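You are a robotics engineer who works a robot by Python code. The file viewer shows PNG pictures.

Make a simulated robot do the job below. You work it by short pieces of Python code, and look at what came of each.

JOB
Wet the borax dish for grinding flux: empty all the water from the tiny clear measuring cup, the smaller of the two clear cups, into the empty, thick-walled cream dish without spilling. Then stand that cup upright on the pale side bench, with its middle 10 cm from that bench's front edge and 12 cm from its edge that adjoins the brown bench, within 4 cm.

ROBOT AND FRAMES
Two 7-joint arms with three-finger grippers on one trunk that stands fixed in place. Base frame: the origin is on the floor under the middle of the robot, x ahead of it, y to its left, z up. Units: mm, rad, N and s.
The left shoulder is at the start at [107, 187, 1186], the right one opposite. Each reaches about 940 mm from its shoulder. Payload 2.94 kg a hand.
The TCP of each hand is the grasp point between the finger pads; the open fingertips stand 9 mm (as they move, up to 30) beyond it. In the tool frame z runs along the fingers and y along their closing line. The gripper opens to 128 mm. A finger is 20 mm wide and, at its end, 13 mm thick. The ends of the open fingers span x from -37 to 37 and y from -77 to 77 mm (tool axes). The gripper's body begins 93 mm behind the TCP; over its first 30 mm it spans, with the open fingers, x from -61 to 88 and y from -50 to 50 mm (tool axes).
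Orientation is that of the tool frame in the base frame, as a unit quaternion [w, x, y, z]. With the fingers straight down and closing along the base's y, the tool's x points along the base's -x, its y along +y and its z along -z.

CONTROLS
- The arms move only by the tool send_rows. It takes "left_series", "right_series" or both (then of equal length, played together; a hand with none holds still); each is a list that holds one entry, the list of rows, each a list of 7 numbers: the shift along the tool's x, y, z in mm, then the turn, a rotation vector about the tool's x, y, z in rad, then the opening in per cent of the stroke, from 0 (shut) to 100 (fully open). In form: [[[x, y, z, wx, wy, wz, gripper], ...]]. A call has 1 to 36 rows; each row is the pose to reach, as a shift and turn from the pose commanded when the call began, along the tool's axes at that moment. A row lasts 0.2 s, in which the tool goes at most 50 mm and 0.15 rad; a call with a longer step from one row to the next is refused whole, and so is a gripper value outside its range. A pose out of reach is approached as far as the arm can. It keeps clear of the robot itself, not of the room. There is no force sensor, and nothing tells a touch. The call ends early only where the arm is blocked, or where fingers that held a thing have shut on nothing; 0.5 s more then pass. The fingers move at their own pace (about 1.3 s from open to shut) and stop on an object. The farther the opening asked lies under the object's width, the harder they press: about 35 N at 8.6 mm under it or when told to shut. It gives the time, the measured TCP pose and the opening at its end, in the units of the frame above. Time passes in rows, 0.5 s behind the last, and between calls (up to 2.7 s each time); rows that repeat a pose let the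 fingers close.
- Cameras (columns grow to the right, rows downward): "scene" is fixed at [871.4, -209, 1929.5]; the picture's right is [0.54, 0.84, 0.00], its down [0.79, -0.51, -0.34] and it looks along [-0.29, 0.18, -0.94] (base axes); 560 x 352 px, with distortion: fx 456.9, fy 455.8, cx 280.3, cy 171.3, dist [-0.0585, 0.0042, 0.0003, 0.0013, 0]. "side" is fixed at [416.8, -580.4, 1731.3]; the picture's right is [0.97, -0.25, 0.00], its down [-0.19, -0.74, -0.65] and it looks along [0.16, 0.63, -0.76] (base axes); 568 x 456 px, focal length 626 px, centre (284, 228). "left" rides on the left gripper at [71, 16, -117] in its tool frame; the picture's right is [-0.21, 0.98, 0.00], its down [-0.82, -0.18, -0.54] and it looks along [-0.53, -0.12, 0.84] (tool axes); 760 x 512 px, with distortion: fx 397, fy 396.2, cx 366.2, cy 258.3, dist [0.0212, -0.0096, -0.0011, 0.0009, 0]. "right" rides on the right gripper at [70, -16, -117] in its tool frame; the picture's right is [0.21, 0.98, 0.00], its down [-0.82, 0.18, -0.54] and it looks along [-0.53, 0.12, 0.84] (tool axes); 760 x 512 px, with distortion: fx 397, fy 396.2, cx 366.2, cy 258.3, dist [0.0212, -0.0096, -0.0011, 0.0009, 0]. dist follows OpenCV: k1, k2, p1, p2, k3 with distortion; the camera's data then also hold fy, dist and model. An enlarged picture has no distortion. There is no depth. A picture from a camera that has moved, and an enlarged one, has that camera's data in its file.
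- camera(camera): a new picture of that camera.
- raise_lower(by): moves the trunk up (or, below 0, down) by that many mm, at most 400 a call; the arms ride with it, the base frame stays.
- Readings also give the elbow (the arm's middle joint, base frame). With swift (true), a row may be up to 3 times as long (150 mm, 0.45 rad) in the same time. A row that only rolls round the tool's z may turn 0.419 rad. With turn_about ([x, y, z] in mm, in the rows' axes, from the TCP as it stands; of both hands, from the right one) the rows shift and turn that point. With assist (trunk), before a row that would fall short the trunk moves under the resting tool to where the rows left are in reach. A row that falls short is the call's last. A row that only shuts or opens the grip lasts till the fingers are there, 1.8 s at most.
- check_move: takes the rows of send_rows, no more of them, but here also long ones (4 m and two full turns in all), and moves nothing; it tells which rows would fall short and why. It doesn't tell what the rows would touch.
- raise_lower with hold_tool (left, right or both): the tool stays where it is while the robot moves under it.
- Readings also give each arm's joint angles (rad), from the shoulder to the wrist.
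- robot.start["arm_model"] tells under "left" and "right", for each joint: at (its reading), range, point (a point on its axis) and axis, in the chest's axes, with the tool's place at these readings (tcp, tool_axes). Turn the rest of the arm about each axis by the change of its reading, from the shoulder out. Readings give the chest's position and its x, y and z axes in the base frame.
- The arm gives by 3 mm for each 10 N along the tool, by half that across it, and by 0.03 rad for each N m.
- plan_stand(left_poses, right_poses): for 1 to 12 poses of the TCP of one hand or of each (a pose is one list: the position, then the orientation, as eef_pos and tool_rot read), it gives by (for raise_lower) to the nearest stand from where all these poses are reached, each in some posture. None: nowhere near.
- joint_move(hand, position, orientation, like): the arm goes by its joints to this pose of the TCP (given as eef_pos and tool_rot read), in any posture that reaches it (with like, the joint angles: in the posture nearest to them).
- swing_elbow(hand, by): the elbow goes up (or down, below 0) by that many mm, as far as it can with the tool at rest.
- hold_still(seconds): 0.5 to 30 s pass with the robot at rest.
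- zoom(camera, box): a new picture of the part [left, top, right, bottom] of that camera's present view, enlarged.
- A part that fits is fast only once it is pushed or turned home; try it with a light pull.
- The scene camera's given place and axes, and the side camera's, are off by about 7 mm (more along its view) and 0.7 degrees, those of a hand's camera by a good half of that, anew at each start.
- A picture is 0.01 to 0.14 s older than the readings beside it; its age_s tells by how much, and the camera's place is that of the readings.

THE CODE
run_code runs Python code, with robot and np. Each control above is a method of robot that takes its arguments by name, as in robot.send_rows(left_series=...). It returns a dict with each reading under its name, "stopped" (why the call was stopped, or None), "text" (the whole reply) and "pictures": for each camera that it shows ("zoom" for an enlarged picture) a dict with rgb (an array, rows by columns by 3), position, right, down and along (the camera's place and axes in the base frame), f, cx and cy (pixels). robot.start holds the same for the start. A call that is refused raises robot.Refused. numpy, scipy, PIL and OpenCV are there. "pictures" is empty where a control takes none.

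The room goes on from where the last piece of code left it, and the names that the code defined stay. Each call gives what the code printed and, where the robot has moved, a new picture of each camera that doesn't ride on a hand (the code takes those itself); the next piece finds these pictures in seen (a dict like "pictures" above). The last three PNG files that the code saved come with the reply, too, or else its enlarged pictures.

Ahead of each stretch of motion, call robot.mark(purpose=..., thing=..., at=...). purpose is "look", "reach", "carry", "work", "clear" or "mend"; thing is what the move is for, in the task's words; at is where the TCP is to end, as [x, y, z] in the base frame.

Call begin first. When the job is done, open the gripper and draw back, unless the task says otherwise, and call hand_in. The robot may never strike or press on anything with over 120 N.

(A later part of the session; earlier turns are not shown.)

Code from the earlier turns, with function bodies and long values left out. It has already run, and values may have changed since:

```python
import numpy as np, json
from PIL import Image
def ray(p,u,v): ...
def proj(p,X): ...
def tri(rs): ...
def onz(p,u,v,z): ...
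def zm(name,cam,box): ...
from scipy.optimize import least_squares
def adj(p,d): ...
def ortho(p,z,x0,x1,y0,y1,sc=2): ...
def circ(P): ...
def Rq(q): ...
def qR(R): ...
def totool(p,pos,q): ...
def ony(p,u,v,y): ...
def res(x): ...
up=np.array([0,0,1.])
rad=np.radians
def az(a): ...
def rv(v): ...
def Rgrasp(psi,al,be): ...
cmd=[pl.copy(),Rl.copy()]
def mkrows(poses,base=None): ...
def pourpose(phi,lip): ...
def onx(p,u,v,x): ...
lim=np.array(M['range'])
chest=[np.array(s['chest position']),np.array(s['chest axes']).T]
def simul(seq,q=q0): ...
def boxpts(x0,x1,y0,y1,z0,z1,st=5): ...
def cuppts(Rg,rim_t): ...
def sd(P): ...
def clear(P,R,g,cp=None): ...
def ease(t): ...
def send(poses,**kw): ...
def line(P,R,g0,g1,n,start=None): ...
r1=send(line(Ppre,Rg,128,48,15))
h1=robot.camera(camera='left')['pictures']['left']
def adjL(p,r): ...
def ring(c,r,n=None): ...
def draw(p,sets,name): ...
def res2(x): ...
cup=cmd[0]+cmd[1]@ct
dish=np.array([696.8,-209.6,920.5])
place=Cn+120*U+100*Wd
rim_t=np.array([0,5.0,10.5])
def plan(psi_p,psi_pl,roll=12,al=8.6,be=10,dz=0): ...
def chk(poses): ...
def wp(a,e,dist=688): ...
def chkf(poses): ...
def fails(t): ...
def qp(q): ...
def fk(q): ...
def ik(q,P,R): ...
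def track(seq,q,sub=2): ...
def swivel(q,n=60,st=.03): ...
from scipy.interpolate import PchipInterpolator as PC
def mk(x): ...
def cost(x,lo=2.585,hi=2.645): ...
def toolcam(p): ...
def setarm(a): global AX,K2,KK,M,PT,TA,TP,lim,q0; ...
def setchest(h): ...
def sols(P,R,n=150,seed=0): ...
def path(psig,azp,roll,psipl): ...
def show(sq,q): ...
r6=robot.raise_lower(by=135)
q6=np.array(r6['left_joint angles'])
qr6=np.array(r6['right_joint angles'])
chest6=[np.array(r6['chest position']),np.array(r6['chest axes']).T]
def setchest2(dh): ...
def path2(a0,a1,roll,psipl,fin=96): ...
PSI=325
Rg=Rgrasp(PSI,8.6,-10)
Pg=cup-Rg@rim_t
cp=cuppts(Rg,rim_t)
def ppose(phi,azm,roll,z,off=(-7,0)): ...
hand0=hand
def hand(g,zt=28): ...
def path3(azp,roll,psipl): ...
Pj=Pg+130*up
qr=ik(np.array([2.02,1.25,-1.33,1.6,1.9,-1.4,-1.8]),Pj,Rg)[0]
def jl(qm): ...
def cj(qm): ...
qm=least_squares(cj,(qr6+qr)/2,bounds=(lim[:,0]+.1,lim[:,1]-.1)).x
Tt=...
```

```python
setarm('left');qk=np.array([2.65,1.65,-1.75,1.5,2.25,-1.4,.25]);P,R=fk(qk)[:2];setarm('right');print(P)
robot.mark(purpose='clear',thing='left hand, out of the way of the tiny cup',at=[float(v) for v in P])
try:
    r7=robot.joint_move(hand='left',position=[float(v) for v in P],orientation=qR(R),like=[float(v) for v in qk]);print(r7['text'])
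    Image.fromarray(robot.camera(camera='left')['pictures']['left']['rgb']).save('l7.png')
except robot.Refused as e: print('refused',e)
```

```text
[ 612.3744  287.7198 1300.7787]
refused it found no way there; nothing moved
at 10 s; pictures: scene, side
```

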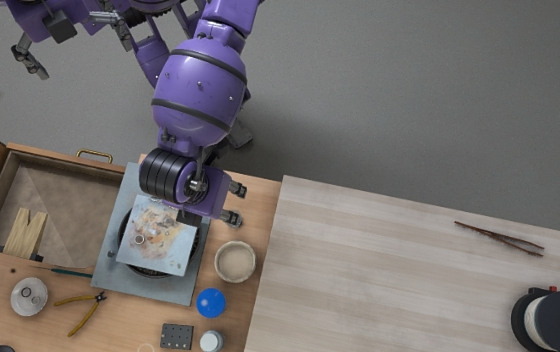

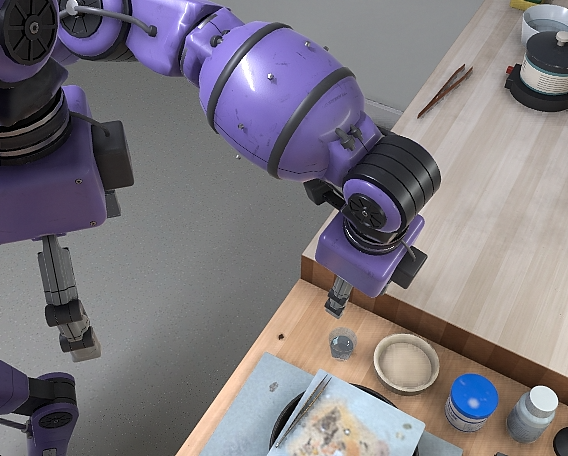

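```python
setarm('left')
n=16;q=q6.copy();Pb,Rb=fk(q6)[:2];seqL=[];QL=[]
for i in range(1,n*5+1):
    e=ease(i/(n*5));e0=ease((i-1)/(n*5))
    j2=q6[1]+e*(1.5-q6[1]);j1=np.interp(j2,[q6[1],.22,.45,.6,.9,1.5],[q6[0],2.625,2.648,2.68,2.76,2.82])
    dq=(e-e0)*np.array([0,0,.15,.6,.15,-.1,.2]);dq[0]=j1-q[0];dq[1]=j2-q[1]
    p,r,pts,ax=fk(q);J=np.vstack([np.cross(ax,p-pts).T/1000,ax.T*.3]);v=np.linalg.svd(J)[2][-1];w=v.copy();w[:2]=0
    dq-=w*(v@dq)/(w@w);q=q+dq
    if i%5==0:
        P,R=fk(q)[:2];seqL.append((P-Pb+cmd[0],R@Rb.T@cmd[1],48+80*min(1,i/50)));QL.append(q)
for (P,R,g),q in zip(seqL,QL):print(P.round(0),R[:,2].round(2),q.round(2))
print(np.linalg.norm(np.diff([x[0] for x in seqL],axis=0),axis=1).round(0))
print(chkf(seqL));P,R,g=seqL[-1];print(proj(Tt,(np.array([dish,place,cup])-P)@R).round(0))
setarm('right')
```

```text
[ 612. -167. 1093.] [ 0.    0.22 -0.98] [ 2.61  0.19 -2.13  0.87  2.43 -1.51  0.07]
[ 618. -154. 1106.] [-0.01  0.2  -0.98] [ 2.63  0.23 -2.13  0.89  2.44 -1.51  0.07]
[ 625. -132. 1119.] [-0.03  0.17 -0.98] [ 2.63  0.3  -2.13  0.92  2.45 -1.51  0.08]
[ 632. -103. 1134.] [-0.06  0.13 -0.99] [ 2.64  0.38 -2.13  0.95  2.47 -1.52  0.09]
[ 638.  -69. 1153.] [-0.08  0.08 -0.99] [ 2.66  0.48 -2.14  1.    2.5  -1.52  0.1 ]
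[ 641.  -33. 1178.] [-0.1   0.01 -0.99] [ 2.68  0.59 -2.14  1.05  2.52 -1.52  0.11]
[ 639.    5. 1205.] [-0.11 -0.06 -0.99] [ 2.71  0.71 -2.14  1.1   2.55 -1.53  0.12]
[ 632.   43. 1231.] [-0.11 -0.14 -0.98] [ 2.74  0.84 -2.15  1.16  2.58 -1.53  0.13]
[ 623.   81. 1247.] [-0.12 -0.23 -0.97] [ 2.77  0.96 -2.15  1.21  2.61 -1.53  0.14]
[ 611.  118. 1253.] [-0.14 -0.31 -0.94] [ 2.78  1.08 -2.16  1.27  2.64 -1.54  0.15]
[ 597.  151. 1256.] [-0.15 -0.39 -0.91] [ 2.79  1.19 -2.17  1.32  2.67 -1.54  0.15]
[ 583.  178. 1257.] [-0.15 -0.46 -0.87] [ 2.8   1.29 -2.18  1.36  2.69 -1.54  0.16]
[ 570.  200. 1257.] [-0.15 -0.52 -0.84] [ 2.81  1.38 -2.19  1.4   2.71 -1.55  0.16]
[ 559.  216. 1256.] [-0.15 -0.56 -0.81] [ 2.81  1.44 -2.2   1.43  2.72 -1.55  0.17]
[ 551.  225. 1254.] [-0.15 -0.59 -0.79] [ 2.82  1.49 -2.21  1.45  2.73 -1.55  0.17]
[ 549.  228. 1254.] [-0.15 -0.6  -0.79] [ 2.82  1.5  -2.21  1.46  2.73 -1.55  0.17]
[19. 27. 34. 39. 44. 46. 46. 43. 40. 36. 31. 25. 19. 12.  4.]
left hand would fall short: row 2, 3, 4, 5, 6, 7, 8, 9, 10, 11, 12, 13, 14, 15, 16 (row 2: the arm would meet the robot's body; short by 14.0 mm and 0.017 rad; another posture of the arm reaches the last pose; with assist the robot looks for a place from which the rows are in reach)
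[[333. 228.]
 [428. 270.]
 [325. 187.]]
at 10 s; pictures: scene, side
```

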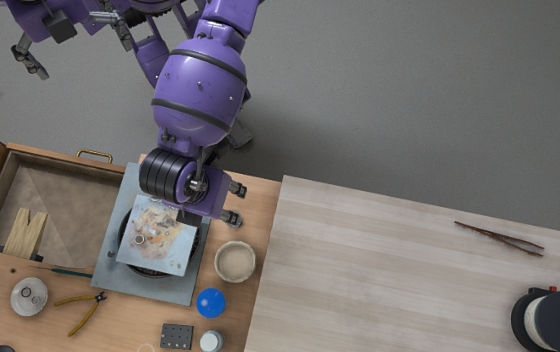

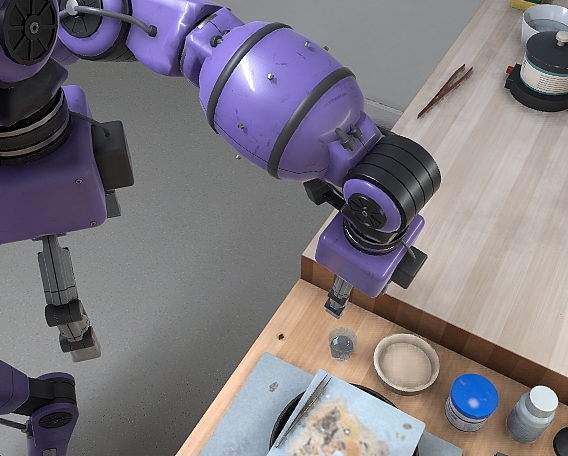

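```python
setarm('left')
def jpath(j2s,j1s,n=16,rest=(0,0,.15,.6,.15,-.1,.2),qs=None,easef=ease):
    qs=q6 if qs is None else qs;q=qs.copy();Pb,Rb=fk(qs)[:2];sq=[];Q=[]
    for i in range(1,n*5+1):
        e=easef(i/(n*5));e0=easef((i-1)/(n*5))
        j2=qs[1]+e*(j2s[-1]-qs[1]);j1=np.interp(j2,[qs[1],*j2s],[qs[0],*j1s])
        dq=(e-e0)*np.array(rest,float);dq[0]=j1-q[0];dq[1]=j2-q[1]
        p,r,pts,ax=fk(q);J=np.vstack([np.cross(ax,p-pts).T/1000,ax.T*.3]);v=np.linalg.svd(J)[2][-1];w=v.copy();w[:3]=0
        dq-=w*(v@dq)/(w@w);q=q+dq
        if i%5==0:
            P,R=fk(q)[:2];sq.append((P-Pb+cmd[0],R@Rb.T@cmd[1],48));Q.append(q)
    return sq,np.array(Q)
for d3 in(0,.2):
  for j1 in(2.45,2.52,2.56,2.58,2.595,2.61,2.625,2.65):
    sq,Q=jpath([.26,.7],[j1,j1],n=20,rest=(0,0,d3,.2,0,0,0),easef=lambda t:t);f=fails(chkf(sq));print(d3,j1,f,Q[f[0]-1,:3].round(3) if f else'')
setarm('right')
```

```text
0 2.45 [1, 2, 3, 4, 5, 6, 7, 8, 9, 10, 11, 12, 13, 14, 15, 16, 17, 18, 19, 20] [ 2.559  0.202 -2.131]
0 2.52 [3, 4, 5, 7] [ 2.526  0.255 -2.131]
0 2.56 [3, 4, 5, 6, 7, 8, 9, 10, 11, 12, 13, 14, 15, 16, 17, 18, 19, 20] [ 2.563  0.255 -2.131]
0 2.58 [3, 4, 5, 6, 7, 8, 9, 10, 11, 12, 13, 14, 15, 16, 17, 18, 19, 20] [ 2.582  0.255 -2.131]
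0 2.595 [3, 4, 5, 6, 7, 8, 9, 10, 11, 12, 13, 14, 15, 16, 17, 18, 19, 20] [ 2.596  0.255 -2.131]
0 2.61 [3, 4, 5, 6, 7, 8, 9, 10, 11, 12, 13, 14, 15, 16, 17, 18, 19, 20] [ 2.61   0.255 -2.131]
0 2.625 [2, 3, 4, 5, 6, 7, 8, 9, 10, 11, 12, 13, 14, 15, 16, 17, 18, 19, 20] [ 2.619  0.228 -2.131]
0 2.65 [2, 3, 4, 5, 6, 7, 8, 9, 10, 11, 12, 13, 14, 15, 16, 17, 18, 19, 20] [ 2.635  0.228 -2.131]
0.2 2.45 [1, 2, 3, 4, 5, 6, 7, 8, 9, 10, 11, 12, 13, 14, 15, 16, 17, 18, 19, 20] [ 2.559  0.202 -2.121]
0.2 2.52 [1, 2, 3, 4, 5, 6, 7, 8, 9, 10, 11, 12, 13, 14, 15, 16, 17, 18, 19, 20] [ 2.581  0.202 -2.121]
0.2 2.56 [4, 5, 6, 7, 8, 9, 10, 11, 12, 13, 14, 15, 16, 17, 18, 19, 20] [ 2.56   0.281 -2.091]
0.2 2.58 [4, 5, 6, 7, 8, 9, 10, 11, 12, 13, 14, 15, 16, 17, 18, 19, 20] [ 2.58   0.281 -2.091]
0.2 2.595 [4, 5, 6, 7, 8, 9, 10, 11, 12, 13, 14, 15, 16, 17, 18, 19, 20] [ 2.595  0.281 -2.091]
0.2 2.61 [3, 4, 5, 6, 7, 8, 9, 10, 11, 12, 13, 14, 15, 16, 17, 18, 19, 20] [ 2.61   0.255 -2.101]
0.2 2.625 [2, 3, 4, 5, 6, 7, 8, 9, 10, 11, 12, 13, 14, 15, 16, 17, 18, 19, 20] [ 2.619  0.228 -2.111]
0.2 2.65 [2, 3, 4, 5, 6, 7, 8, 9, 10, 11, 12, 13, 14, 15, 16, 17, 18, 19, 20] [ 2.635  0.228 -2.111]
at 10 s; pictures: scene, side
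```

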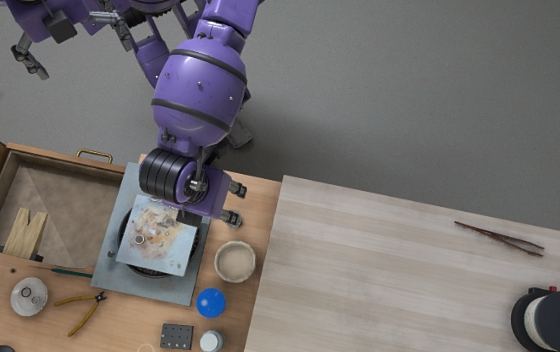

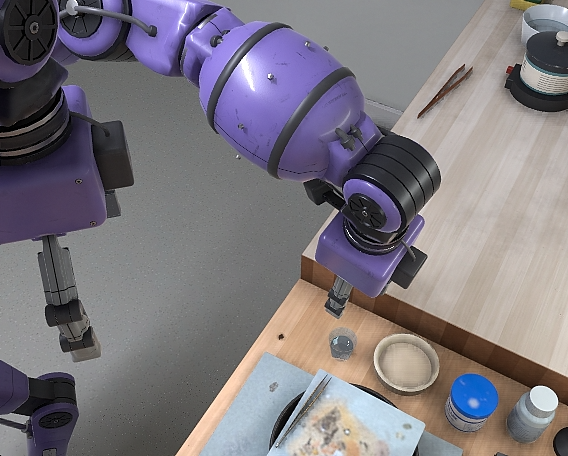

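```python
setarm('left')
def jpath2(K,n=18,rest=(.55,0,-.05,.1)):
    K=np.array([[0,*q6[:3]]]+K,float);f=PC(K[:,0],K[:,1:]);q=q6.copy();Pb,Rb=fk(q6)[:2];sq=[];Q=[]
    for i in range(1,n*5+1):
        t=i/(n*5);dq=np.r_[f(t)-q[:3],(ease(t)-ease(t-1/(n*5)))*np.array(rest)]
        p,r,pts,ax=fk(q);J=np.vstack([np.cross(ax,p-pts).T/1000,ax.T*.3]);v=np.linalg.svd(J)[2][-1];w=v.copy();w[:3]=0
        dq-=w*(v@dq)/(w@w);q=q+dq
        if i%5==0:
            P,R=fk(q)[:2];sq.append((P-Pb+cmd[0],R@Rb.T@cmd[1],48+80*min(1,t*1.5)));Q.append(q)
    return sq,np.array(Q)
for j3 in(-1.9,-1.75,-1.6):
  for j1 in(2.62,2.635,2.65):
    sq,Q=jpath2([[.08,2.615,.18,-2.08],[.25,j1,.24,j3],[.45,j1+.01,.55,j3],[.65,2.72,1.0,j3],[.9,2.78,1.45,j3],[1,2.785,1.5,j3]]);f=fails(chkf(sq));print(j3,j1,f,Q[f[0]-1,:3].round(3) if f else'',sq[-1][0].round(0),Q[-1].round(2))
setarm('right')
```

```text
-1.9 2.62 [3, 4, 5, 6, 7, 8, 9, 10, 11, 12, 13, 14, 15, 16, 17, 18] [ 2.618  0.2   -1.971] [ 566.  174. 1367.] [ 2.78  1.5  -1.9   1.41  2.75 -1.46  0.  ]
-1.9 2.635 [3, 4, 5, 6, 7, 8, 9, 10, 11, 12, 13, 14, 15, 16, 17, 18] [ 2.626  0.2   -1.971] [ 566.  174. 1367.] [ 2.78  1.5  -1.9   1.41  2.75 -1.46  0.  ]
-1.9 2.65 [2, 3, 4, 5, 6, 7, 8, 9, 10, 11, 12, 13, 14, 15, 16, 17, 18] [ 2.62   0.184 -2.048] [ 566.  173. 1368.] [ 2.78  1.5  -1.9   1.41  2.76 -1.46  0.  ]
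-1.75 2.62 [3, 4, 5, 6, 7, 8, 9, 10, 11, 12, 13, 14, 15, 16, 17, 18] [ 2.618  0.2   -1.891] [ 540.  148. 1426.] [ 2.78  1.5  -1.75  1.41  2.78 -1.47  0.01]
-1.75 2.635 [3, 4, 5, 6, 7, 8, 9, 10, 11, 12, 13, 14, 15, 16, 17, 18] [ 2.626  0.2   -1.891] [ 540.  147. 1426.] [ 2.78  1.5  -1.75  1.41  2.78 -1.46  0.01]
-1.75 2.65 [2, 3, 4, 5, 6, 7, 8, 9, 10, 11, 12, 13, 14, 15, 16, 17, 18] [ 2.62   0.184 -2.032] [ 540.  147. 1427.] [ 2.78  1.5  -1.75  1.41  2.78 -1.46  0.01]
-1.6 2.62 [3, 4, 5, 6, 7, 8, 9, 10, 11, 12, 13, 14, 15, 16, 17, 18] [ 2.618  0.2   -1.813] [ 506.  127. 1483.] [ 2.78  1.5  -1.6   1.41  2.8  -1.47  0.02]
-1.6 2.635 [2, 3, 4, 5, 6, 7, 8, 9, 10, 11, 12, 13, 14, 15, 16, 17, 18] [ 2.618  0.184 -2.018] [ 506.  127. 1483.] [ 2.78  1.5  -1.6   1.41  2.8  -1.47  0.02]
-1.6 2.65 [2, 3, 4, 5, 6, 7, 8, 9, 10, 11, 12, 13, 14, 15, 16, 17, 18] [ 2.62   0.184 -2.018] [ 506.  127. 1484.] [ 2.78  1.5  -1.6   1.41  2.81 -1.47  0.01]
at 10 s; pictures: scene, side
```

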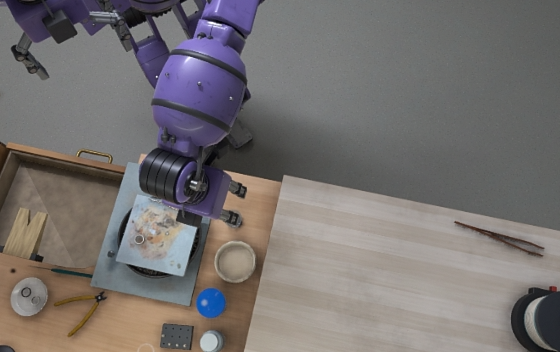

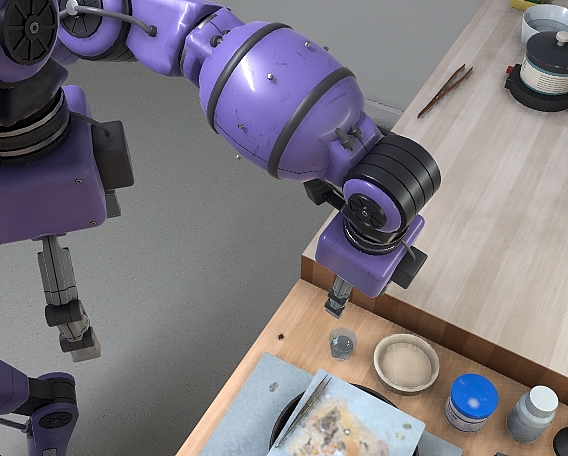

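```python
robot.mark(purpose='mend',thing='left hand, out of the way of the tiny cup',at=[float(v) for v in cmd[0]-95*up])
r8=robot.raise_lower(by=-95);print(r8['text'])
cmd[0]=np.array(r8['left_eef_pos']);cmd[1]=Rq(r8['left_tool_rot']);q6=np.array(r8['left_joint angles'])
chest[:]=[np.array(r8['chest position']),np.array(r8['chest axes']).T]
setarm('left')
for j1 in(2.6,2.615,2.63,2.645,2.66,2.675):
    j3=q6[2];sq,Q=jpath2([[.08,(q6[0]+j1)/2,q6[1]+.03,j3],[.25,j1,.45,j3],[.55,2.72,1.0,j3],[.9,2.8,1.45,j3],[1,2.805,1.5,j3]],n=16);f=fails(chkf(sq));print(j3,j1,f,Q[f[0]-1,:3].round(3) if f else'',sq[-1][0].round(0),Q[-1].round(2))
setarm('right')
```

```text
clock: 10.5
left_eef_pos: [608.9, -169.9, 1076.4]
left_tool_rot: [-0.049, 0.419, 0.901, 0.102]
left_width: 47.9
left_joint angles: [2.602, 0.182, -2.101, 0.86, 2.391, -1.522, 0.08]
left_elbow: [396.8, 29.4, 1359.2]
right_eef_pos: [332.7, -246.2, 1297.8]
right_tool_rot: [0.001, 0.0, 1.0, -0.001]
right_width: 128.1
right_joint angles: [0.693, 2.204, 0.581, 2.018, -0.654, 1.869, -2.22]
right_elbow: [131.3, -486.9, 1411.4]
trunk travel left (down, up): [-410.0, 138.0]
chest position: [52.3, 0.9, 1202.1]
chest axes: [[0.8828, -0.0003, -0.4697], [0.0, 1.0, -0.0005], [0.4697, 0.0005, 0.8828]]
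stopped: the arm was blocked (arm near the robot's body); the commanded pose is now the measured one
-2.101 2.6 [3] [ 2.6    0.346 -2.101] [ 587.  233. 1270.] [ 2.8   1.5  -2.1   1.4   2.63 -1.48  0.05]
-2.101 2.615 [2, 3, 4, 5, 6, 7, 8, 9, 10, 11, 12, 13, 14, 15, 16] [ 2.61   0.253 -2.101] [ 587.  233. 1270.] [ 2.8   1.5  -2.1   1.4   2.63 -1.48  0.05]
-2.101 2.63 [2, 3, 4, 5, 6, 7, 8, 9, 10, 11, 12, 13, 14, 15, 16] [ 2.62   0.253 -2.101] [ 587.  233. 1270.] [ 2.8   1.5  -2.1   1.4   2.64 -1.48  0.05]
-2.101 2.645 [2, 3, 4, 5, 6, 7, 8, 9, 10, 11, 12, 13, 14, 15, 16] [ 2.63   0.253 -2.101] [ 587.  232. 1270.] [ 2.8   1.5  -2.1   1.4   2.64 -1.48  0.05]
-2.101 2.66 [2, 3, 4, 5, 6, 7, 8, 9, 10, 11, 12, 13, 14, 15, 16] [ 2.64   0.253 -2.101] [ 587.  232. 1271.] [ 2.8   1.5  -2.1   1.4   2.64 -1.48  0.05]
-2.101 2.675 [2, 3, 4, 5, 6, 7, 8, 9, 10, 11, 12, 13, 14, 15, 16] [ 2.651  0.253 -2.101] [ 587.  232. 1271.] [ 2.8   1.5  -2.1   1.4   2.64 -1.48  0.05]
at 10 s; pictures: scene, side
```

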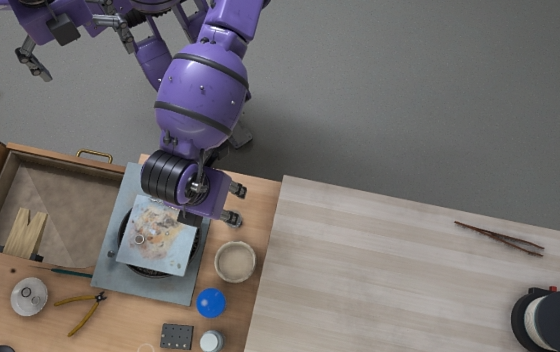

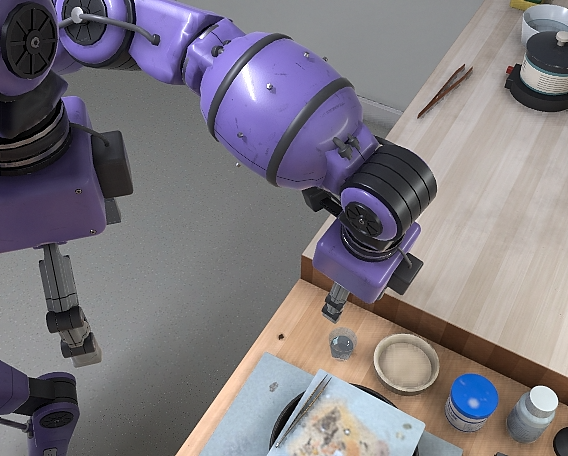

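```python
setarm('left')
for d3 in(0,.25):
  for j1 in(2.48,2.52,2.55,2.57,2.58,2.59,2.6,2.61):
    sq,Q=jpath([.3,.7],[j1,j1],n=20,rest=(0,0,d3,.2,0,0,0),easef=lambda t:t);f=fails(chkf(sq));print(d3,j1,f,Q[f[0]-1,:3].round(3) if f else'')
setarm('right')
```

```text
0 2.48 [1, 2, 3, 4, 5, 6, 7, 8, 9, 10, 11] [ 2.575  0.208 -2.101]
0 2.52 [1, 2, 3, 4, 5, 6, 7] [ 2.584  0.208 -2.101]
0 2.55 [7, 8, 9, 10, 11, 12, 13, 14, 15, 16] [ 2.55   0.363 -2.101]
0 2.57 [] 
0 2.58 [] 
0 2.59 [] 
0 2.6 [3, 4, 5, 6, 7, 8, 9] [ 2.601  0.26  -2.101]
0 2.61 [4, 5, 6, 7, 8, 9, 10, 11, 12, 13, 14, 15, 16, 17, 18, 19, 20] [ 2.609  0.286 -2.101]
0.25 2.48 [1, 2, 3, 4, 5, 6, 7, 8, 9, 10, 11, 12, 13, 14, 15, 16, 17, 18, 19, 20] [ 2.575  0.208 -2.089]
0.25 2.52 [1, 2, 3, 4, 5, 6, 7, 8, 9, 20] [ 2.584  0.208 -2.089]
0.25 2.55 [6, 7] [ 2.55   0.337 -2.026]
0.25 2.57 [5, 6, 7, 8, 9, 10] [ 2.57   0.312 -2.039]
0.25 2.58 [4, 5, 6, 7, 8, 9, 10, 11] [ 2.583  0.286 -2.051]
0.25 2.59 [5, 6, 7, 8, 9, 10, 11, 12, 13, 14, 15, 16, 17, 18, 19, 20] [ 2.59   0.312 -2.039]
0.25 2.6 [3, 4, 5, 6, 7, 8] [ 2.601  0.26  -2.064]
0.25 2.61 [4, 5, 6, 7, 8, 9, 10, 11, 12, 13, 14, 15, 16, 17, 18, 19, 20] [ 2.609  0.286 -2.051]
at 10 s; pictures: scene, side
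```

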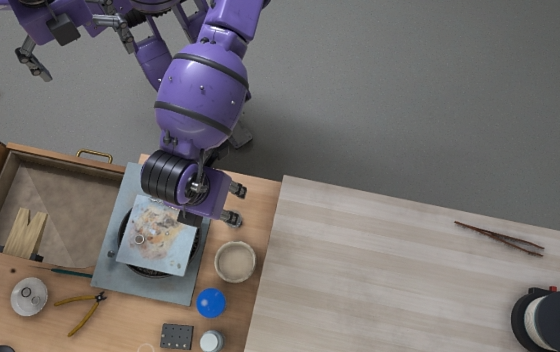

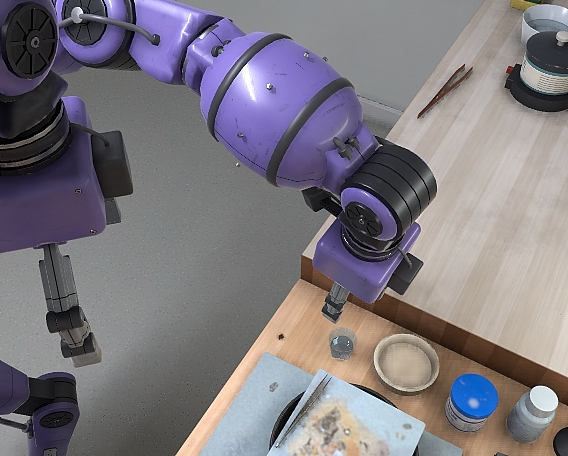

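```python
setarm('left')
cands={}
for n in(16,20):
 for d3 in(-.15,0,.15):
  row=[]
  for j1 in(2.565,2.575,2.58,2.585,2.595):
    sq,Q=jpath([.3,.48,.65,1.0,1.5],[j1,j1,2.63,2.74,2.8],n=n,rest=(0,0,d3,.55,0,0,.1));cands[n,d3,j1]=sq;row.append(fails(chkf(sq))[:3])
  print(n,d3,row)
setarm('right')
```

```text
16 -0.15 [[], [3, 4], [3, 4, 5], [3, 4], [3, 4, 5]]
16 0 [[], [3, 4], [3, 4], [3, 4], [3, 4, 5]]
16 0.15 [[], [4], [3, 4], [3, 4], [3, 4, 5]]
20 -0.15 [[5], [4, 5], [4, 5, 6], [4, 5], [4, 5, 6]]
20 0 [[], [4, 5], [4, 5, 6], [4, 5], [4, 5, 6]]
20 0.15 [[], [4, 5], [4, 5, 6], [4, 5], [4, 5, 6]]
at 10 s; pictures: scene, side
```

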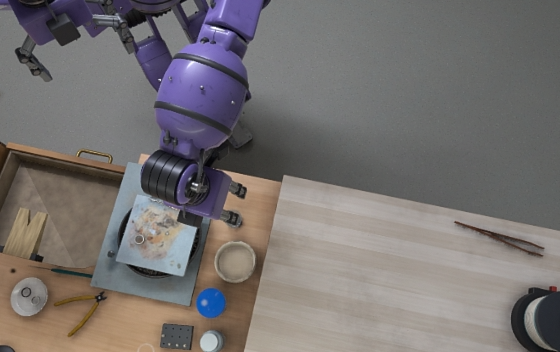

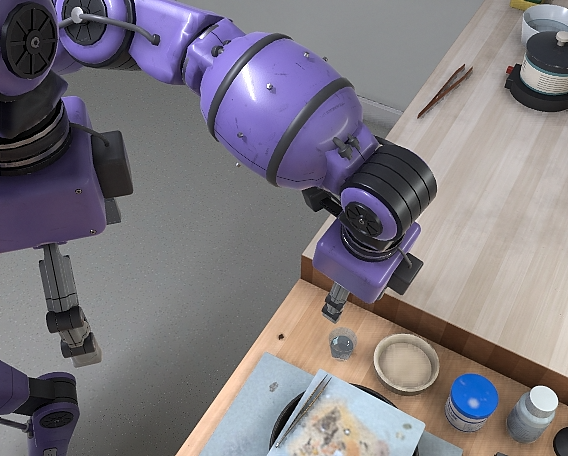

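```python
setarm('left')
for n in(16,18):
 for d3 in(0,.1):
  row=[]
  for j1 in(2.52,2.535,2.545,2.555,2.56,2.57):
    sq,Q=jpath([.3,.48,.65,1.0,1.5],[j1,j1,2.63,2.74,2.8],n=n,rest=(0,0,d3,.55,0,0,.1));cands[n,d3,j1]=sq;row.append(fails(chkf(sq))[:3])
  print(n,d3,row,np.linalg.norm(np.diff([x[0] for x in sq],axis=0),axis=1).max())
setarm('right')
```

```text
16 0 [[2, 3, 4], [], [], [], [4, 5], [4, 5, 6]] 50.637736931345785
16 0.1 [[2, 3], [], [], [], [4, 5], [4, 5]] 49.94481901926992
18 0 [[], [], [], [], [4, 5], [4, 5]] 45.14186932585356
18 0.1 [[3], [], [], [], [4, 5], [4, 5]] 44.23822892958752
at 10 s; pictures: scene, side
```

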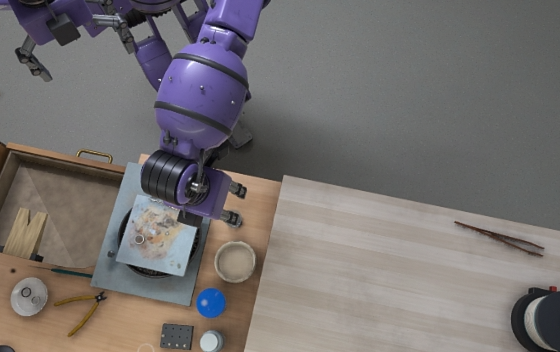

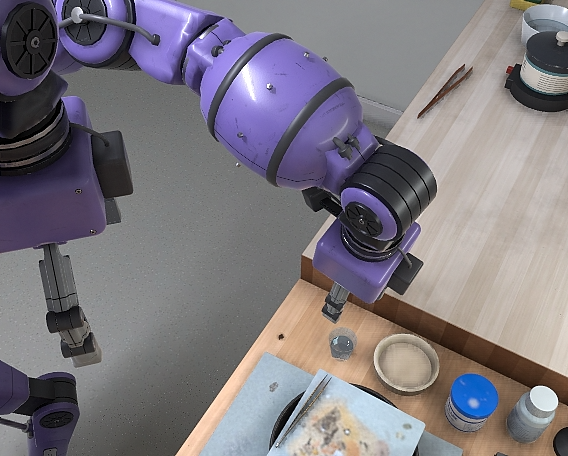

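```python
sq=[(P,R,48+80*min(1,(i+1)/12)) for i,(P,R,g) in enumerate(cands[18,0,2.545])]
print(np.array([x[0] for x in sq]).round(0));print(chkf(sq))
robot.mark(purpose='clear',thing='left hand, out of the way of the tiny cup',at=[float(v) for v in sq[-1][0]])
r9=send(sq)
l9=robot.camera(camera='left')['pictures']['left'];Image.fromarray(l9['rgb']).save('l9.png')
```

```text
[[ 610. -165. 1075.]
 [ 615. -153. 1071.]
 [ 620. -133. 1064.]
 [ 629. -109. 1068.]
 [ 638.  -81. 1078.]
 [ 647.  -51. 1102.]
 [ 656.  -20. 1142.]
 [ 659.   13. 1174.]
 [ 658.   47. 1201.]
 [ 654.   80. 1227.]
 [ 647.  112. 1243.]
 [ 639.  142. 1251.]
 [ 629.  168. 1258.]
 [ 620.  190. 1263.]
 [ 611.  208. 1266.]
 [ 604.  221. 1268.]
 [ 600.  229. 1269.]
 [ 598.  232. 1269.]]
every row is in reach
Traceback (most recent call last):
  File "code51", line 5, in <module>
    r9=send(sq)
  File "code15", line 4, in send
    r=robot.send_rows(left_series=[mkrows(poses)],**kw)
Refused: row 7 steps farther than a row can; nothing moved
at 10 s; pictures: scene, side
```

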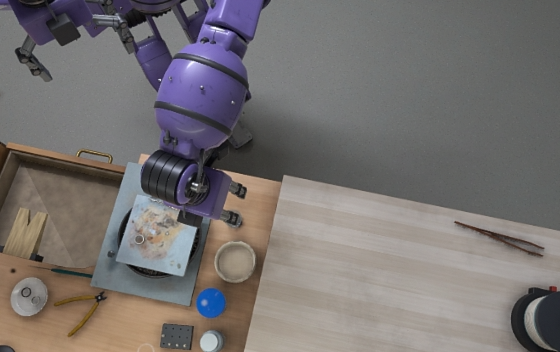

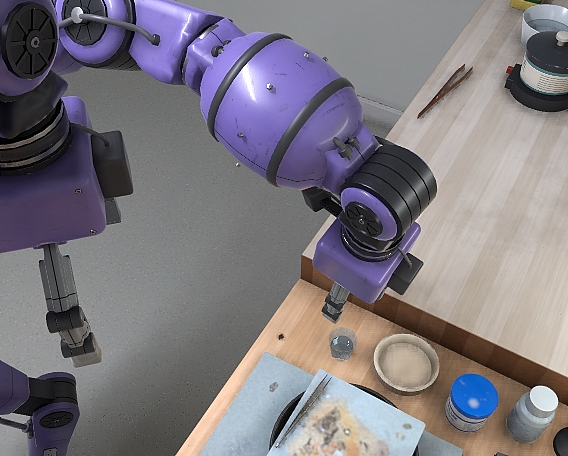

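```python
sq[6]=(sq[6][0]-3*up,*sq[6][1:]);sq[7]=(sq[7][0]-1.5*up,*sq[7][1:])
print(np.linalg.norm(np.diff([x[0] for x in sq],axis=0),axis=1).round(0));t=chkf(sq);print(t)
if not fails(t):
    r9=send(sq)
    l9=robot.camera(camera='left')['pictures']['left'];Image.fromarray(l9['rgb']).save('l9.png')
```

```text
[14. 22. 26. 31. 39. 49. 47. 45. 42. 37. 32. 29. 25. 20. 15.  9.  3.]
every row is in reach
clock: 11.1
left_eef_pos: [610.8, -170.3, 1073.6]
left_tool_rot: [-0.049, 0.419, 0.901, 0.102]
left_width: 54.5
left_joint angles: [2.604, 0.183, -2.101, 0.866, 2.389, -1.517, 0.082]
left_elbow: [397.9, 32.3, 1358.7]
right_eef_pos: [334.3, -246.3, 1296.2]
right_tool_rot: [0.0, 0.0, 1.0, -0.001]
right_width: 128.1
right_joint angles: [0.695, 2.204, 0.581, 2.016, -0.654, 1.871, -2.22]
right_elbow: [131.3, -486.9, 1411.4]
left joints allow a turn about the tool's z of: [0.0, -0.349]
trunk travel left (down, up): [-410.0, 137.0]
chest position: [54.9, -0.4, 1201.6]
chest axes: [[0.8818, 0.0001, -0.4716], [0.0, 1.0, 0.0001], [0.4716, -0.0001, 0.8818]]
stopped in row 1 (left hand): the arm was blocked (arm near the robot's body); the commanded pose is now the measured one
err [  12.7506 -402.5079 -195.4821] [ 0.8567 -0.0588 -0.5791]
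at 11 s; pictures: scene, side, l9.png
```

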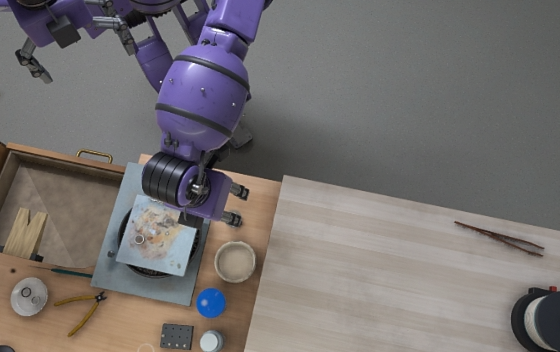

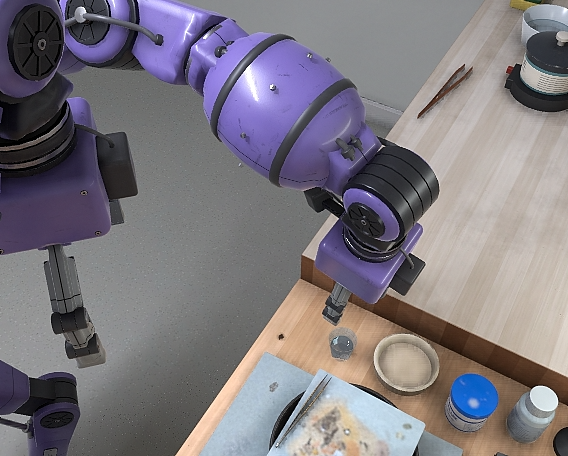

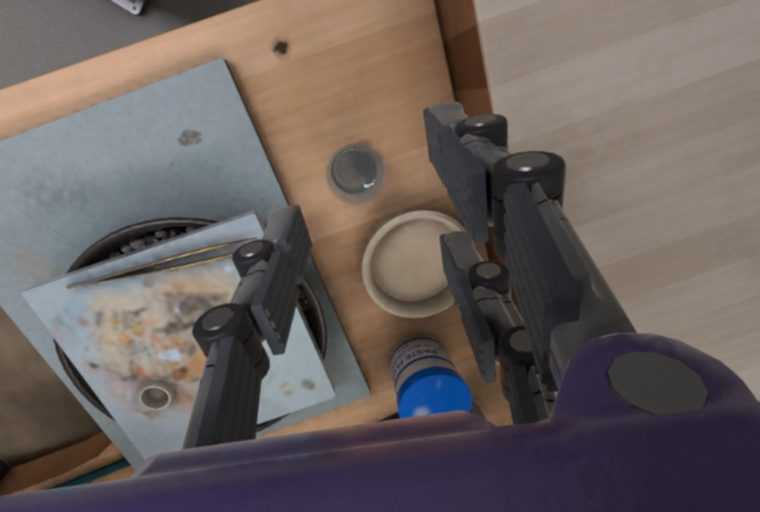

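```python
def sync(r,a='left'):
    cmd[0]=np.array(r[a+'_eef_pos']);cmd[1]=Rq(r[a+'_tool_rot']);chest[:]=[np.array(r['chest position']),np.array(r['chest axes']).T];return np.array(r[a+'_joint angles'])
setarm('left');q6=sync(r9)
def jseq(T,qs=None):
    q=(q6 if qs is None else qs).copy();Pb,Rb=fk(q)[:2];sq=[];Q=[]
    for tg in T:
        d0=(np.array(tg)-q[:4])/6
        for k in range(6):
            dq=np.r_[d0,0,0,0]
            p,r,pts,ax=fk(q);J=np.vstack([np.cross(ax,p-pts).T/1000,ax.T*.3]);v=np.linalg.svd(J)[2][-1];w=v.copy();w[:4]=0
            dq-=w*(v@dq)/(w@w);q=q+dq
        P,R=fk(q)[:2];sq.append((P-Pb+cmd[0],R@Rb.T@cmd[1],54.5));Q.append(q)
    return sq,np.array(Q)
for j2 in(-.05,.03,.1,.17):
    pre=[[2.615,.13,-2.1,.86],[2.63,.06,-2.1,.86],[2.63,.06,-2.1,.6],[2.63,.06,-2.1,.3],[2.615,j2,-2.1,.3]]
    o=[]
    for js in(np.arange(2.62,2.92,.01)[:30],np.arange(2.61,2.31,-.01)[:30]):
        sq,Q=jseq(pre+[[j,j2,-2.1,.3] for j in js]);f=fails(chkf(sq));o.append([round(float(Q[i-1,0]),3) if i>5 else -i for i in f[:6]])
    print(j2,o)
for j1 in(2.61,2.625,2.64):
    pre=[[2.615,.13,-2.1,.86],[2.63,.06,-2.1,.86],[2.63,.06,-2.1,.6],[j1,.06,-2.1,.3]]
    sq,Q=jseq(pre+[[j1,j,-2.1,.3] for j in np.arange(.08,.7,.02)[:31]]);f=fails(chkf(sq));print(j1,[round(float(Q[i-1,1]),3) if i>4 else -i for i in f[:9]])
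```

```text
-0.05 [[-5, 2.62, 2.63, 2.64, 2.65, 2.66], [-5, 2.61, 2.6, 2.59, 2.58, 2.57]]
0.03 [[2.7, 2.73, 2.74, 2.75, 2.76, 2.77], [2.6, 2.58, 2.57, 2.56, 2.55, 2.54]]
0.1 [[2.7, 2.71, 2.74, 2.75, 2.76, 2.77], [2.57, 2.56, 2.55, 2.54, 2.53, 2.52]]
0.17 [[2.69, 2.7, 2.71, 2.72, 2.73, 2.74], [2.61, 2.58, 2.57, 2.56, 2.55, 2.54]]
2.61 [-4, 0.3, 0.38, 0.4, 0.48, 0.62]
2.625 [0.24]
2.64 [0.34, 0.36, 0.38, 0.4, 0.42, 0.44, 0.46, 0.48, 0.5]
at 11 s; pictures: scene, side
```

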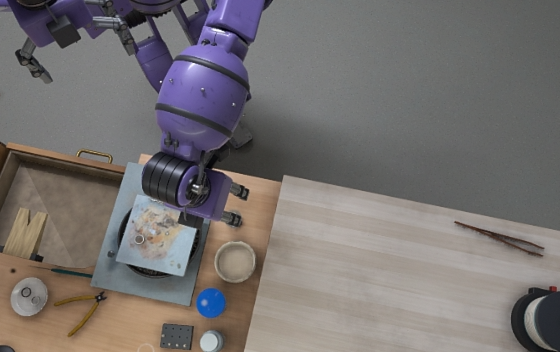

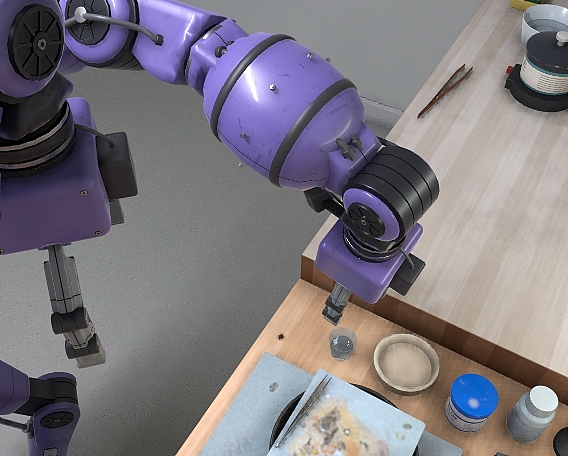

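```python
done=False
for j3 in(-2.1,-2.35,-1.75):
  for j1 in(2.63,2.615,2.66,2.7,2.76):
    qk=np.array([j1,1.5,j3,1.4,2.55,-1.45,.15]);P,R=fk(qk)[:2]
    if P[2]<1120: print('skip',j1,j3,P);continue
    robot.mark(purpose='clear',thing='left hand, out of the way of the tiny cup',at=[float(v) for v in P])
    try:
        r10=robot.joint_move(hand='left',position=[float(v) for v in P],orientation=qR(R),like=[float(v) for v in qk]);print(r10['text']);done=True;break
    except robot.Refused as e: print(j1,j3,P.round(0),'refused',e)
  if done:break
```

```text
clock: 11.8
left_eef_pos: [611.9, -170.1, 1075.4]
left_tool_rot: [-0.049, 0.419, 0.901, 0.102]
left_width: 54.5
left_joint angles: [2.602, 0.182, -2.1, 0.859, 2.389, -1.52, 0.08]
left_elbow: [400.0, 30.7, 1363.1]
right_eef_pos: [334.1, -246.2, 1296.3]
right_tool_rot: [0.0, 0.0, 1.0, -0.001]
right_width: 128.1
right_joint angles: [0.693, 2.204, 0.581, 2.016, -0.654, 1.871, -2.22]
right_elbow: [131.3, -486.9, 1411.4]
trunk travel left (down, up): [-410.0, 137.0]
chest position: [54.7, -0.2, 1201.6]
chest axes: [[0.8819, 0.0, -0.4714], [0.0, 1.0, 0.0], [0.4714, 0.0, 0.8819]]
stopped (left hand): the arm was blocked (arm near the robot's body); the commanded pose is now the measured one
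at 12 s; pictures: scene, side
```

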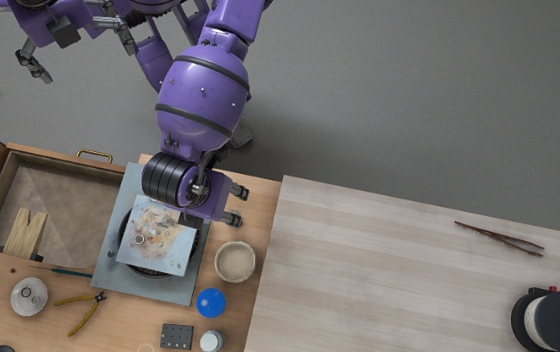

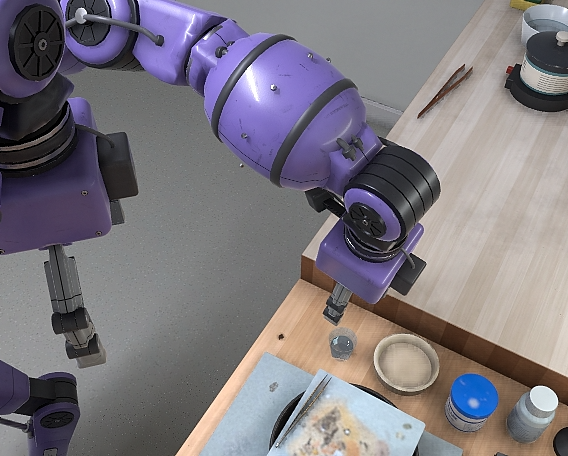

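```python
q6=sync(r10)
qk=np.array([2.628,.08,-2.1,.5,2.35,-1.7,.1]);Pb,Rb=fk(q6)[:2];P,R=fk(qk)[:2];P=P-Pb+cmd[0];print(P,R[:,2],fk(qk)[2][[3,5]])
robot.mark(purpose='mend',thing='left arm, clear of the body',at=[float(v) for v in P])
try:
    r11=robot.joint_move(hand='left',position=[float(v) for v in P],orientation=qR(R),like=[float(v) for v in qk]);print(r11['text'])
except robot.Refused as e: print('refused',e)
```

```text
[ 646.6918 -180.3991 1162.0294] [ 0.1008  0.2307 -0.9678] [[ 382.1439   -2.2463 1356.0355]
 [ 622.7529 -235.9763 1392.5459]]
clock: 13.1
left_eef_pos: [647.8, -180.4, 1163.1]
left_tool_rot: [0.01, 0.339, 0.932, 0.127]
left_width: 54.5
left_joint angles: [2.606, 0.096, -1.997, 0.508, 2.243, -1.717, 0.126]
left_elbow: [384.6, 2.6, 1351.4]
right_eef_pos: [334.0, -246.3, 1296.6]
right_tool_rot: [0.0, 0.0, 1.0, -0.001]
right_width: 128.1
right_joint angles: [0.693, 2.204, 0.581, 2.016, -0.654, 1.871, -2.222]
right_elbow: [131.3, -486.9, 1411.4]
trunk travel left (down, up): [-410.0, 137.0]
chest position: [54.6, -0.3, 1201.8]
chest axes: [[0.882, 0.0, -0.4712], [0.0, 1.0, 0.0001], [0.4712, -0.0001, 0.882]]
at 13 s; pictures: scene, side
```

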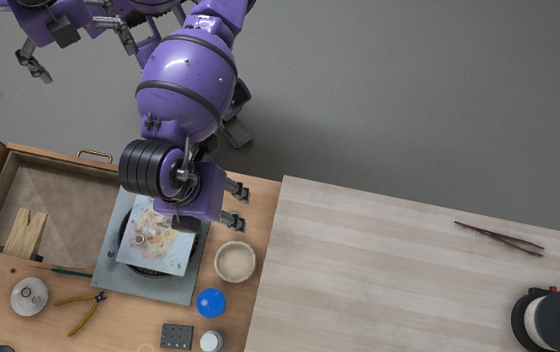

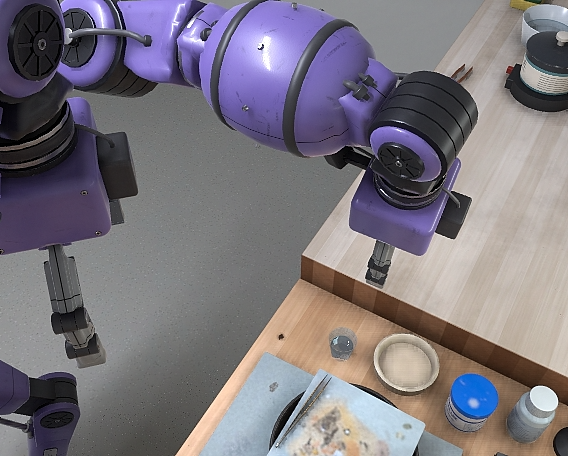

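```python
q6=sync(r11)
robot.mark(purpose='mend',thing='left arm, clear of the body',at=[float(v) for v in cmd[0]-135*up])
r12=robot.raise_lower(by=-135);print(r12['text']);q6=sync(r12)
```

```text
clock: 15.3
left_eef_pos: [646.6, -179.3, 1027.0]
left_tool_rot: [0.008, 0.34, 0.932, 0.128]
left_width: 54.5
left_joint angles: [2.683, 0.23, -1.731, 0.75, 1.981, -1.749, 0.305]
left_elbow: [428.1, 37.2, 1226.1]
right_eef_pos: [333.1, -246.3, 1161.6]
right_tool_rot: [0.001, 0.0, 1.0, -0.001]
right_width: 128.1
right_joint angles: [0.815, 2.115, 0.702, 2.079, -0.648, 1.953, -2.077]
right_elbow: [170.4, -498.7, 1247.7]
trunk travel left (down, up): [-275.0, 272.0]
chest position: [77.3, 0.5, 1075.6]
chest axes: [[0.8121, -0.0001, -0.5835], [0.0, 1.0, -0.0001], [0.5835, 0.0001, 0.8121]]
at 15 s; pictures: scene, side
```

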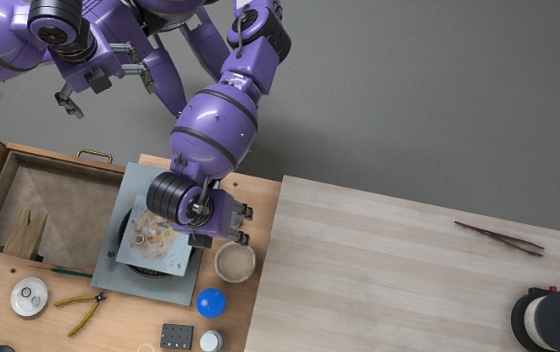

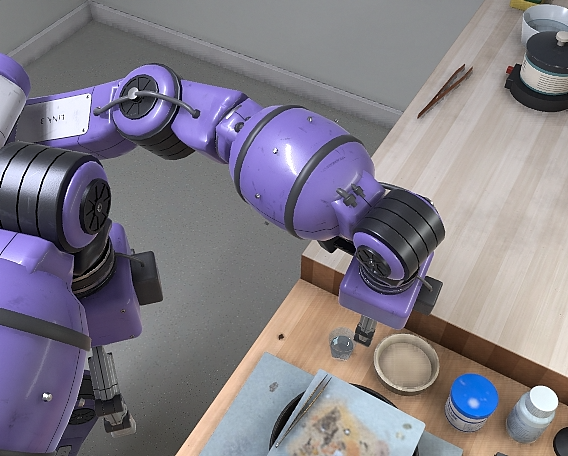

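```python
for j2 in(.25,.35,.45):
    pre=[[2.67,.23,-1.73,.5],[2.66,j2,-1.73,.3]];o=[]
    for js in(np.arange(2.67,2.92,.01)[:30],np.arange(2.65,2.4,-.01)[:30]):
        sq,Q=jseq(pre+[[j,j2,-1.73,.3] for j in js]);f=fails(chkf(sq));o.append([round(float(Q[i-1,0]),3) if i>2 else -i for i in f[:4]])
    print(j2,o)
for j1 in(2.6,2.62,2.64,2.66,2.68,2.7,2.72,2.74):
    sq,Q=jpath([.3,.48,.65,1.0,1.5],[j1,j1,j1+.03,2.78,2.84],n=18,rest=(0,0,-.2,.65,0,0,0));print(j1,fails(chkf(sq))[:3])
setarm('right');qr0=np.array(r12['right_joint angles']);baseR=(np.array(r12['right_eef_pos']),Rq(r12['right_tool_rot']))
def chkR(sq):return robot.check_move(right_series=[mkrows(sq,baseR)])['text']
qa=np.array([.815,2.4,.7,.35,-.65,1.3,-2.0])
js=np.linspace(.85,2.5,32)
t=chkR([qp(qr0+(qa-qr0)*k/4) for k in(1,2,3,4)]+[qp([j,*qa[1:]]) for j in js]);print(t)
print(track([qp(qr0+(qa-qr0)*k/4) for k in(1,2,3,4)]+[qp([j,*qa[1:]]) for j in js],qr0,4)[:,0].round(2))
setarm('left')
```

```text
0.25 [[2.69, 2.72, 2.73, 2.74], [2.64, 2.59, 2.55, 2.54]]
0.35 [[2.71, 2.72, 2.73, 2.74], [2.64, 2.61, 2.56, 2.55]]
0.45 [[2.7, 2.73, 2.75, 2.76], [2.64, 2.57, 2.56, 2.55]]
2.6 []
2.62 []
2.64 []
2.66 []
2.68 []
2.7 []
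2.72 []
2.74 [2]
right hand would fall short: row 21, 29, 30, 31, 32, 33, 34, 35, 36 (row 21: the arm would meet the robot's body; short by 19.0 mm and 0.035 rad; another posture of the arm reaches the last pose; with assist the robot looks for a place from which the rows are in reach)
[0.81 0.8  0.79 0.8  0.83 0.89 0.94 0.99 1.04 1.09 1.14 1.2  1.25 1.3
 1.35 1.4  1.45 1.51 1.56 1.61 1.66 1.71 1.76 1.81 1.87 1.92 1.97 2.02
 2.07 2.12 2.17 2.23 2.28 2.33 2.38 2.43]
at 15 s; pictures: scene, side
```

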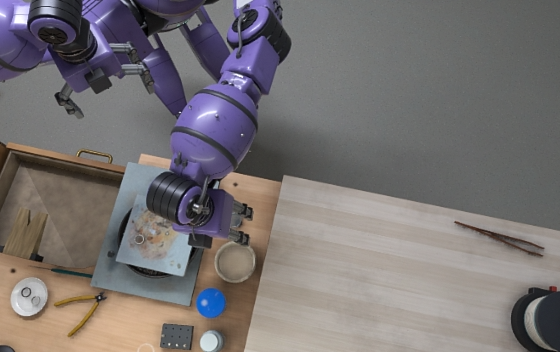

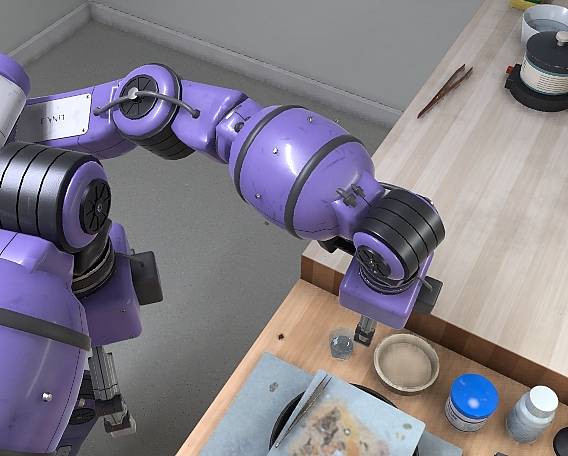

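```python
setarm('right');cmdL=[cmd[0].copy(),cmd[1].copy()];cmd[:]=baseR
pre=[[.815,j2,.7-(2.115-j2)*1.6,2.079-(2.115-j2)*1.7] for j2 in np.linspace(2.0,1.1,7)]
for j2 in(1.1,.6):
    T_=pre+[[.85,j2,-1.2,.3]]+[[j,j2,-1.2,.3] for j in np.linspace(1.0,2.5,28)]
    sq,Q=jseq(T_,qr0);t=chkR(sq);print(j2,[round(float(Q[i-1,0]),2) if i>8 else -i for i in fails(t)],t[t.find('('):][:120]);print(Q[[6,7,20,35]].round(2))
cmd[:]=cmdL;setarm('left')
```

```text
1.1 [-5, -6, -7, -8, 1.0, 1.06, 1.11, 1.17, 1.22, 1.28, 1.33, 1.39, 1.44, 1.5, 1.56, 1.61, 1.67, 1.72, 1.78, 1.83, 1.89, 1.94, 2.0, 2.06, 2.11, 2.17, 2.22, 2.28, 2.33, 2.39, 2.44, 2.5] (row 5: joint 2, 6 at its end (1 is at the shoulder); short by 52.0 mm and 0.314 rad; no clear posture reaches the last 
[[ 0.82  1.1  -0.92  0.35 -1.97  2.8  -1.42]
 [ 0.85  1.1  -1.2   0.3  -2.21  2.83 -1.47]
 [ 1.67  1.1  -1.2   0.3  -2.31  2.84 -1.5 ]
 [ 2.5   1.1  -1.2   0.3  -2.41  2.85 -1.53]]
0.6 [-5, -6, -7, -8, 1.0, 1.06, 1.11, 1.17, 1.22, 1.28, 1.33, 1.39, 1.44, 1.5, 1.56, 1.61, 1.67, 1.72, 1.78, 1.83, 1.89, 1.94, 2.0, 2.06, 2.11, 2.17, 2.22, 2.28, 2.33, 2.39, 2.44, 2.5] (row 5: joint 2, 6 at its end (1 is at the shoulder); short by 52.0 mm and 0.314 rad; no clear posture reaches the last 
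[[ 0.82  1.1  -0.92  0.35 -1.97  2.8  -1.42]
 [ 0.85  0.6  -1.2   0.3  -2.17  2.83 -1.46]
 [ 1.67  0.6  -1.2   0.3  -2.25  2.83 -1.48]
 [ 2.5   0.6  -1.2   0.3  -2.33  2.84 -1.5 ]]
at 15 s; pictures: scene, side
```

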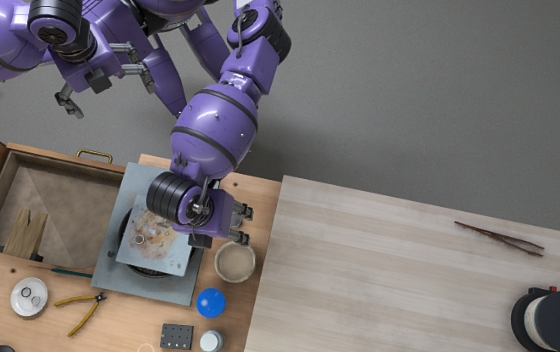

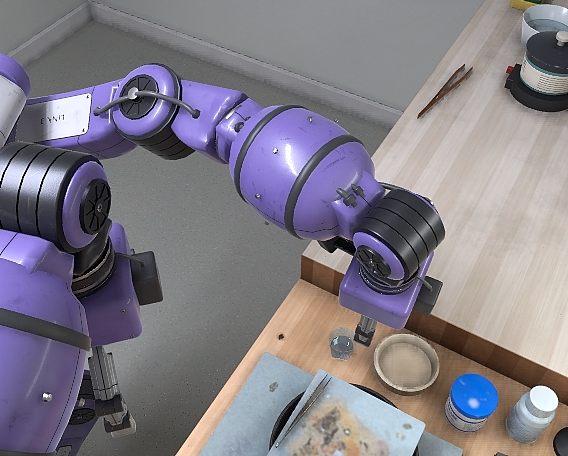

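```python
setarm('right')
def jseq2(T,qs,base,wt,g=128):
    q=qs.copy();Pb,Rb=fk(q)[:2];sq=[];Q=[]
    for tg in T:
        tg=np.array(tg,float)
        for k in range(8):
            dq=np.nan_to_num((tg-q)/(8-k))
            p,r,pts,ax=fk(q);J=np.vstack([np.cross(ax,p-pts).T/1000,ax.T*.3]);v=np.linalg.svd(J)[2][-1];w=v*wt
            dq-=w*(v@dq)/(w@v);q=q+dq
        P,R=fk(q)[:2];sq.append((P-Pb+base[0],R@Rb.T@base[1],g));Q.append(q)
    return sq,np.array(Q)
N=np.nan
pre=[[.815,j2,N,2.079-(2.115-j2)*1.7,N,1.95-(2.115-j2)*.8,N] for j2 in np.linspace(2.0,1.1,7)]
for j2 in(1.1,.6):
    T_=pre+[[.85,j2,N,.3,N,1.1,N]]+[[j,j2,N,.3,N,1.1,N] for j in np.linspace(1.0,2.5,28)]
    sq,Q=jseq2(T_,qr0,baseR,np.array([.02,0,1,0,1,.1,1]));t=chkR(sq);print(j2,[round(float(Q[i-1,0]),2) if i>8 else -i for i in fails(t)],t[t.find('('):][:120]);print(Q[[2,6,7,20,35]].round(2))
setarm('left')
```

```text
1.1 [1.67, 1.72, 1.78, 1.83, 1.89, 1.94, 2.0, 2.06, 2.11, 2.17, 2.22, 2.28, 2.33, 2.39, 2.44, 2.5] (row 21: the arm would meet the robot's body; short by 21.0 mm and 0.035 rad; the last pose is in reach with the trunk m
[[ 0.81  1.7   0.67  1.37 -0.65  1.62 -2.08]
 [ 0.81  1.1   0.67  0.35 -0.62  1.14 -2.09]
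 [ 0.85  1.1   0.67  0.3  -0.62  1.1  -2.09]
 [ 1.67  1.1   0.62  0.3  -0.57  1.1  -2.1 ]
 [ 2.5   1.1   0.58  0.3  -0.53  1.1  -2.1 ]]
0.6 [-8, 1.67, 1.72, 1.78, 1.83, 1.89, 1.94, 2.0, 2.06, 2.11, 2.17, 2.22, 2.28, 2.33, 2.39, 2.44, 2.5] (row 8: the arm is stretched; short by 373.0 mm and 5.864 rad; no clear posture reaches the last pose from here; with as
[[ 0.81  1.7   0.67  1.37 -0.65  1.62 -2.08]
 [ 0.81  1.1   0.67  0.35 -0.62  1.14 -2.09]
 [ 0.85  0.6   0.64  0.3  -0.59  1.1  -2.09]
 [ 1.67  0.6   0.61  0.3  -0.56  1.1  -2.1 ]
 [ 2.5   0.6   0.58  0.3  -0.52  1.1  -2.1 ]]
at 15 s; pictures: scene, side
```

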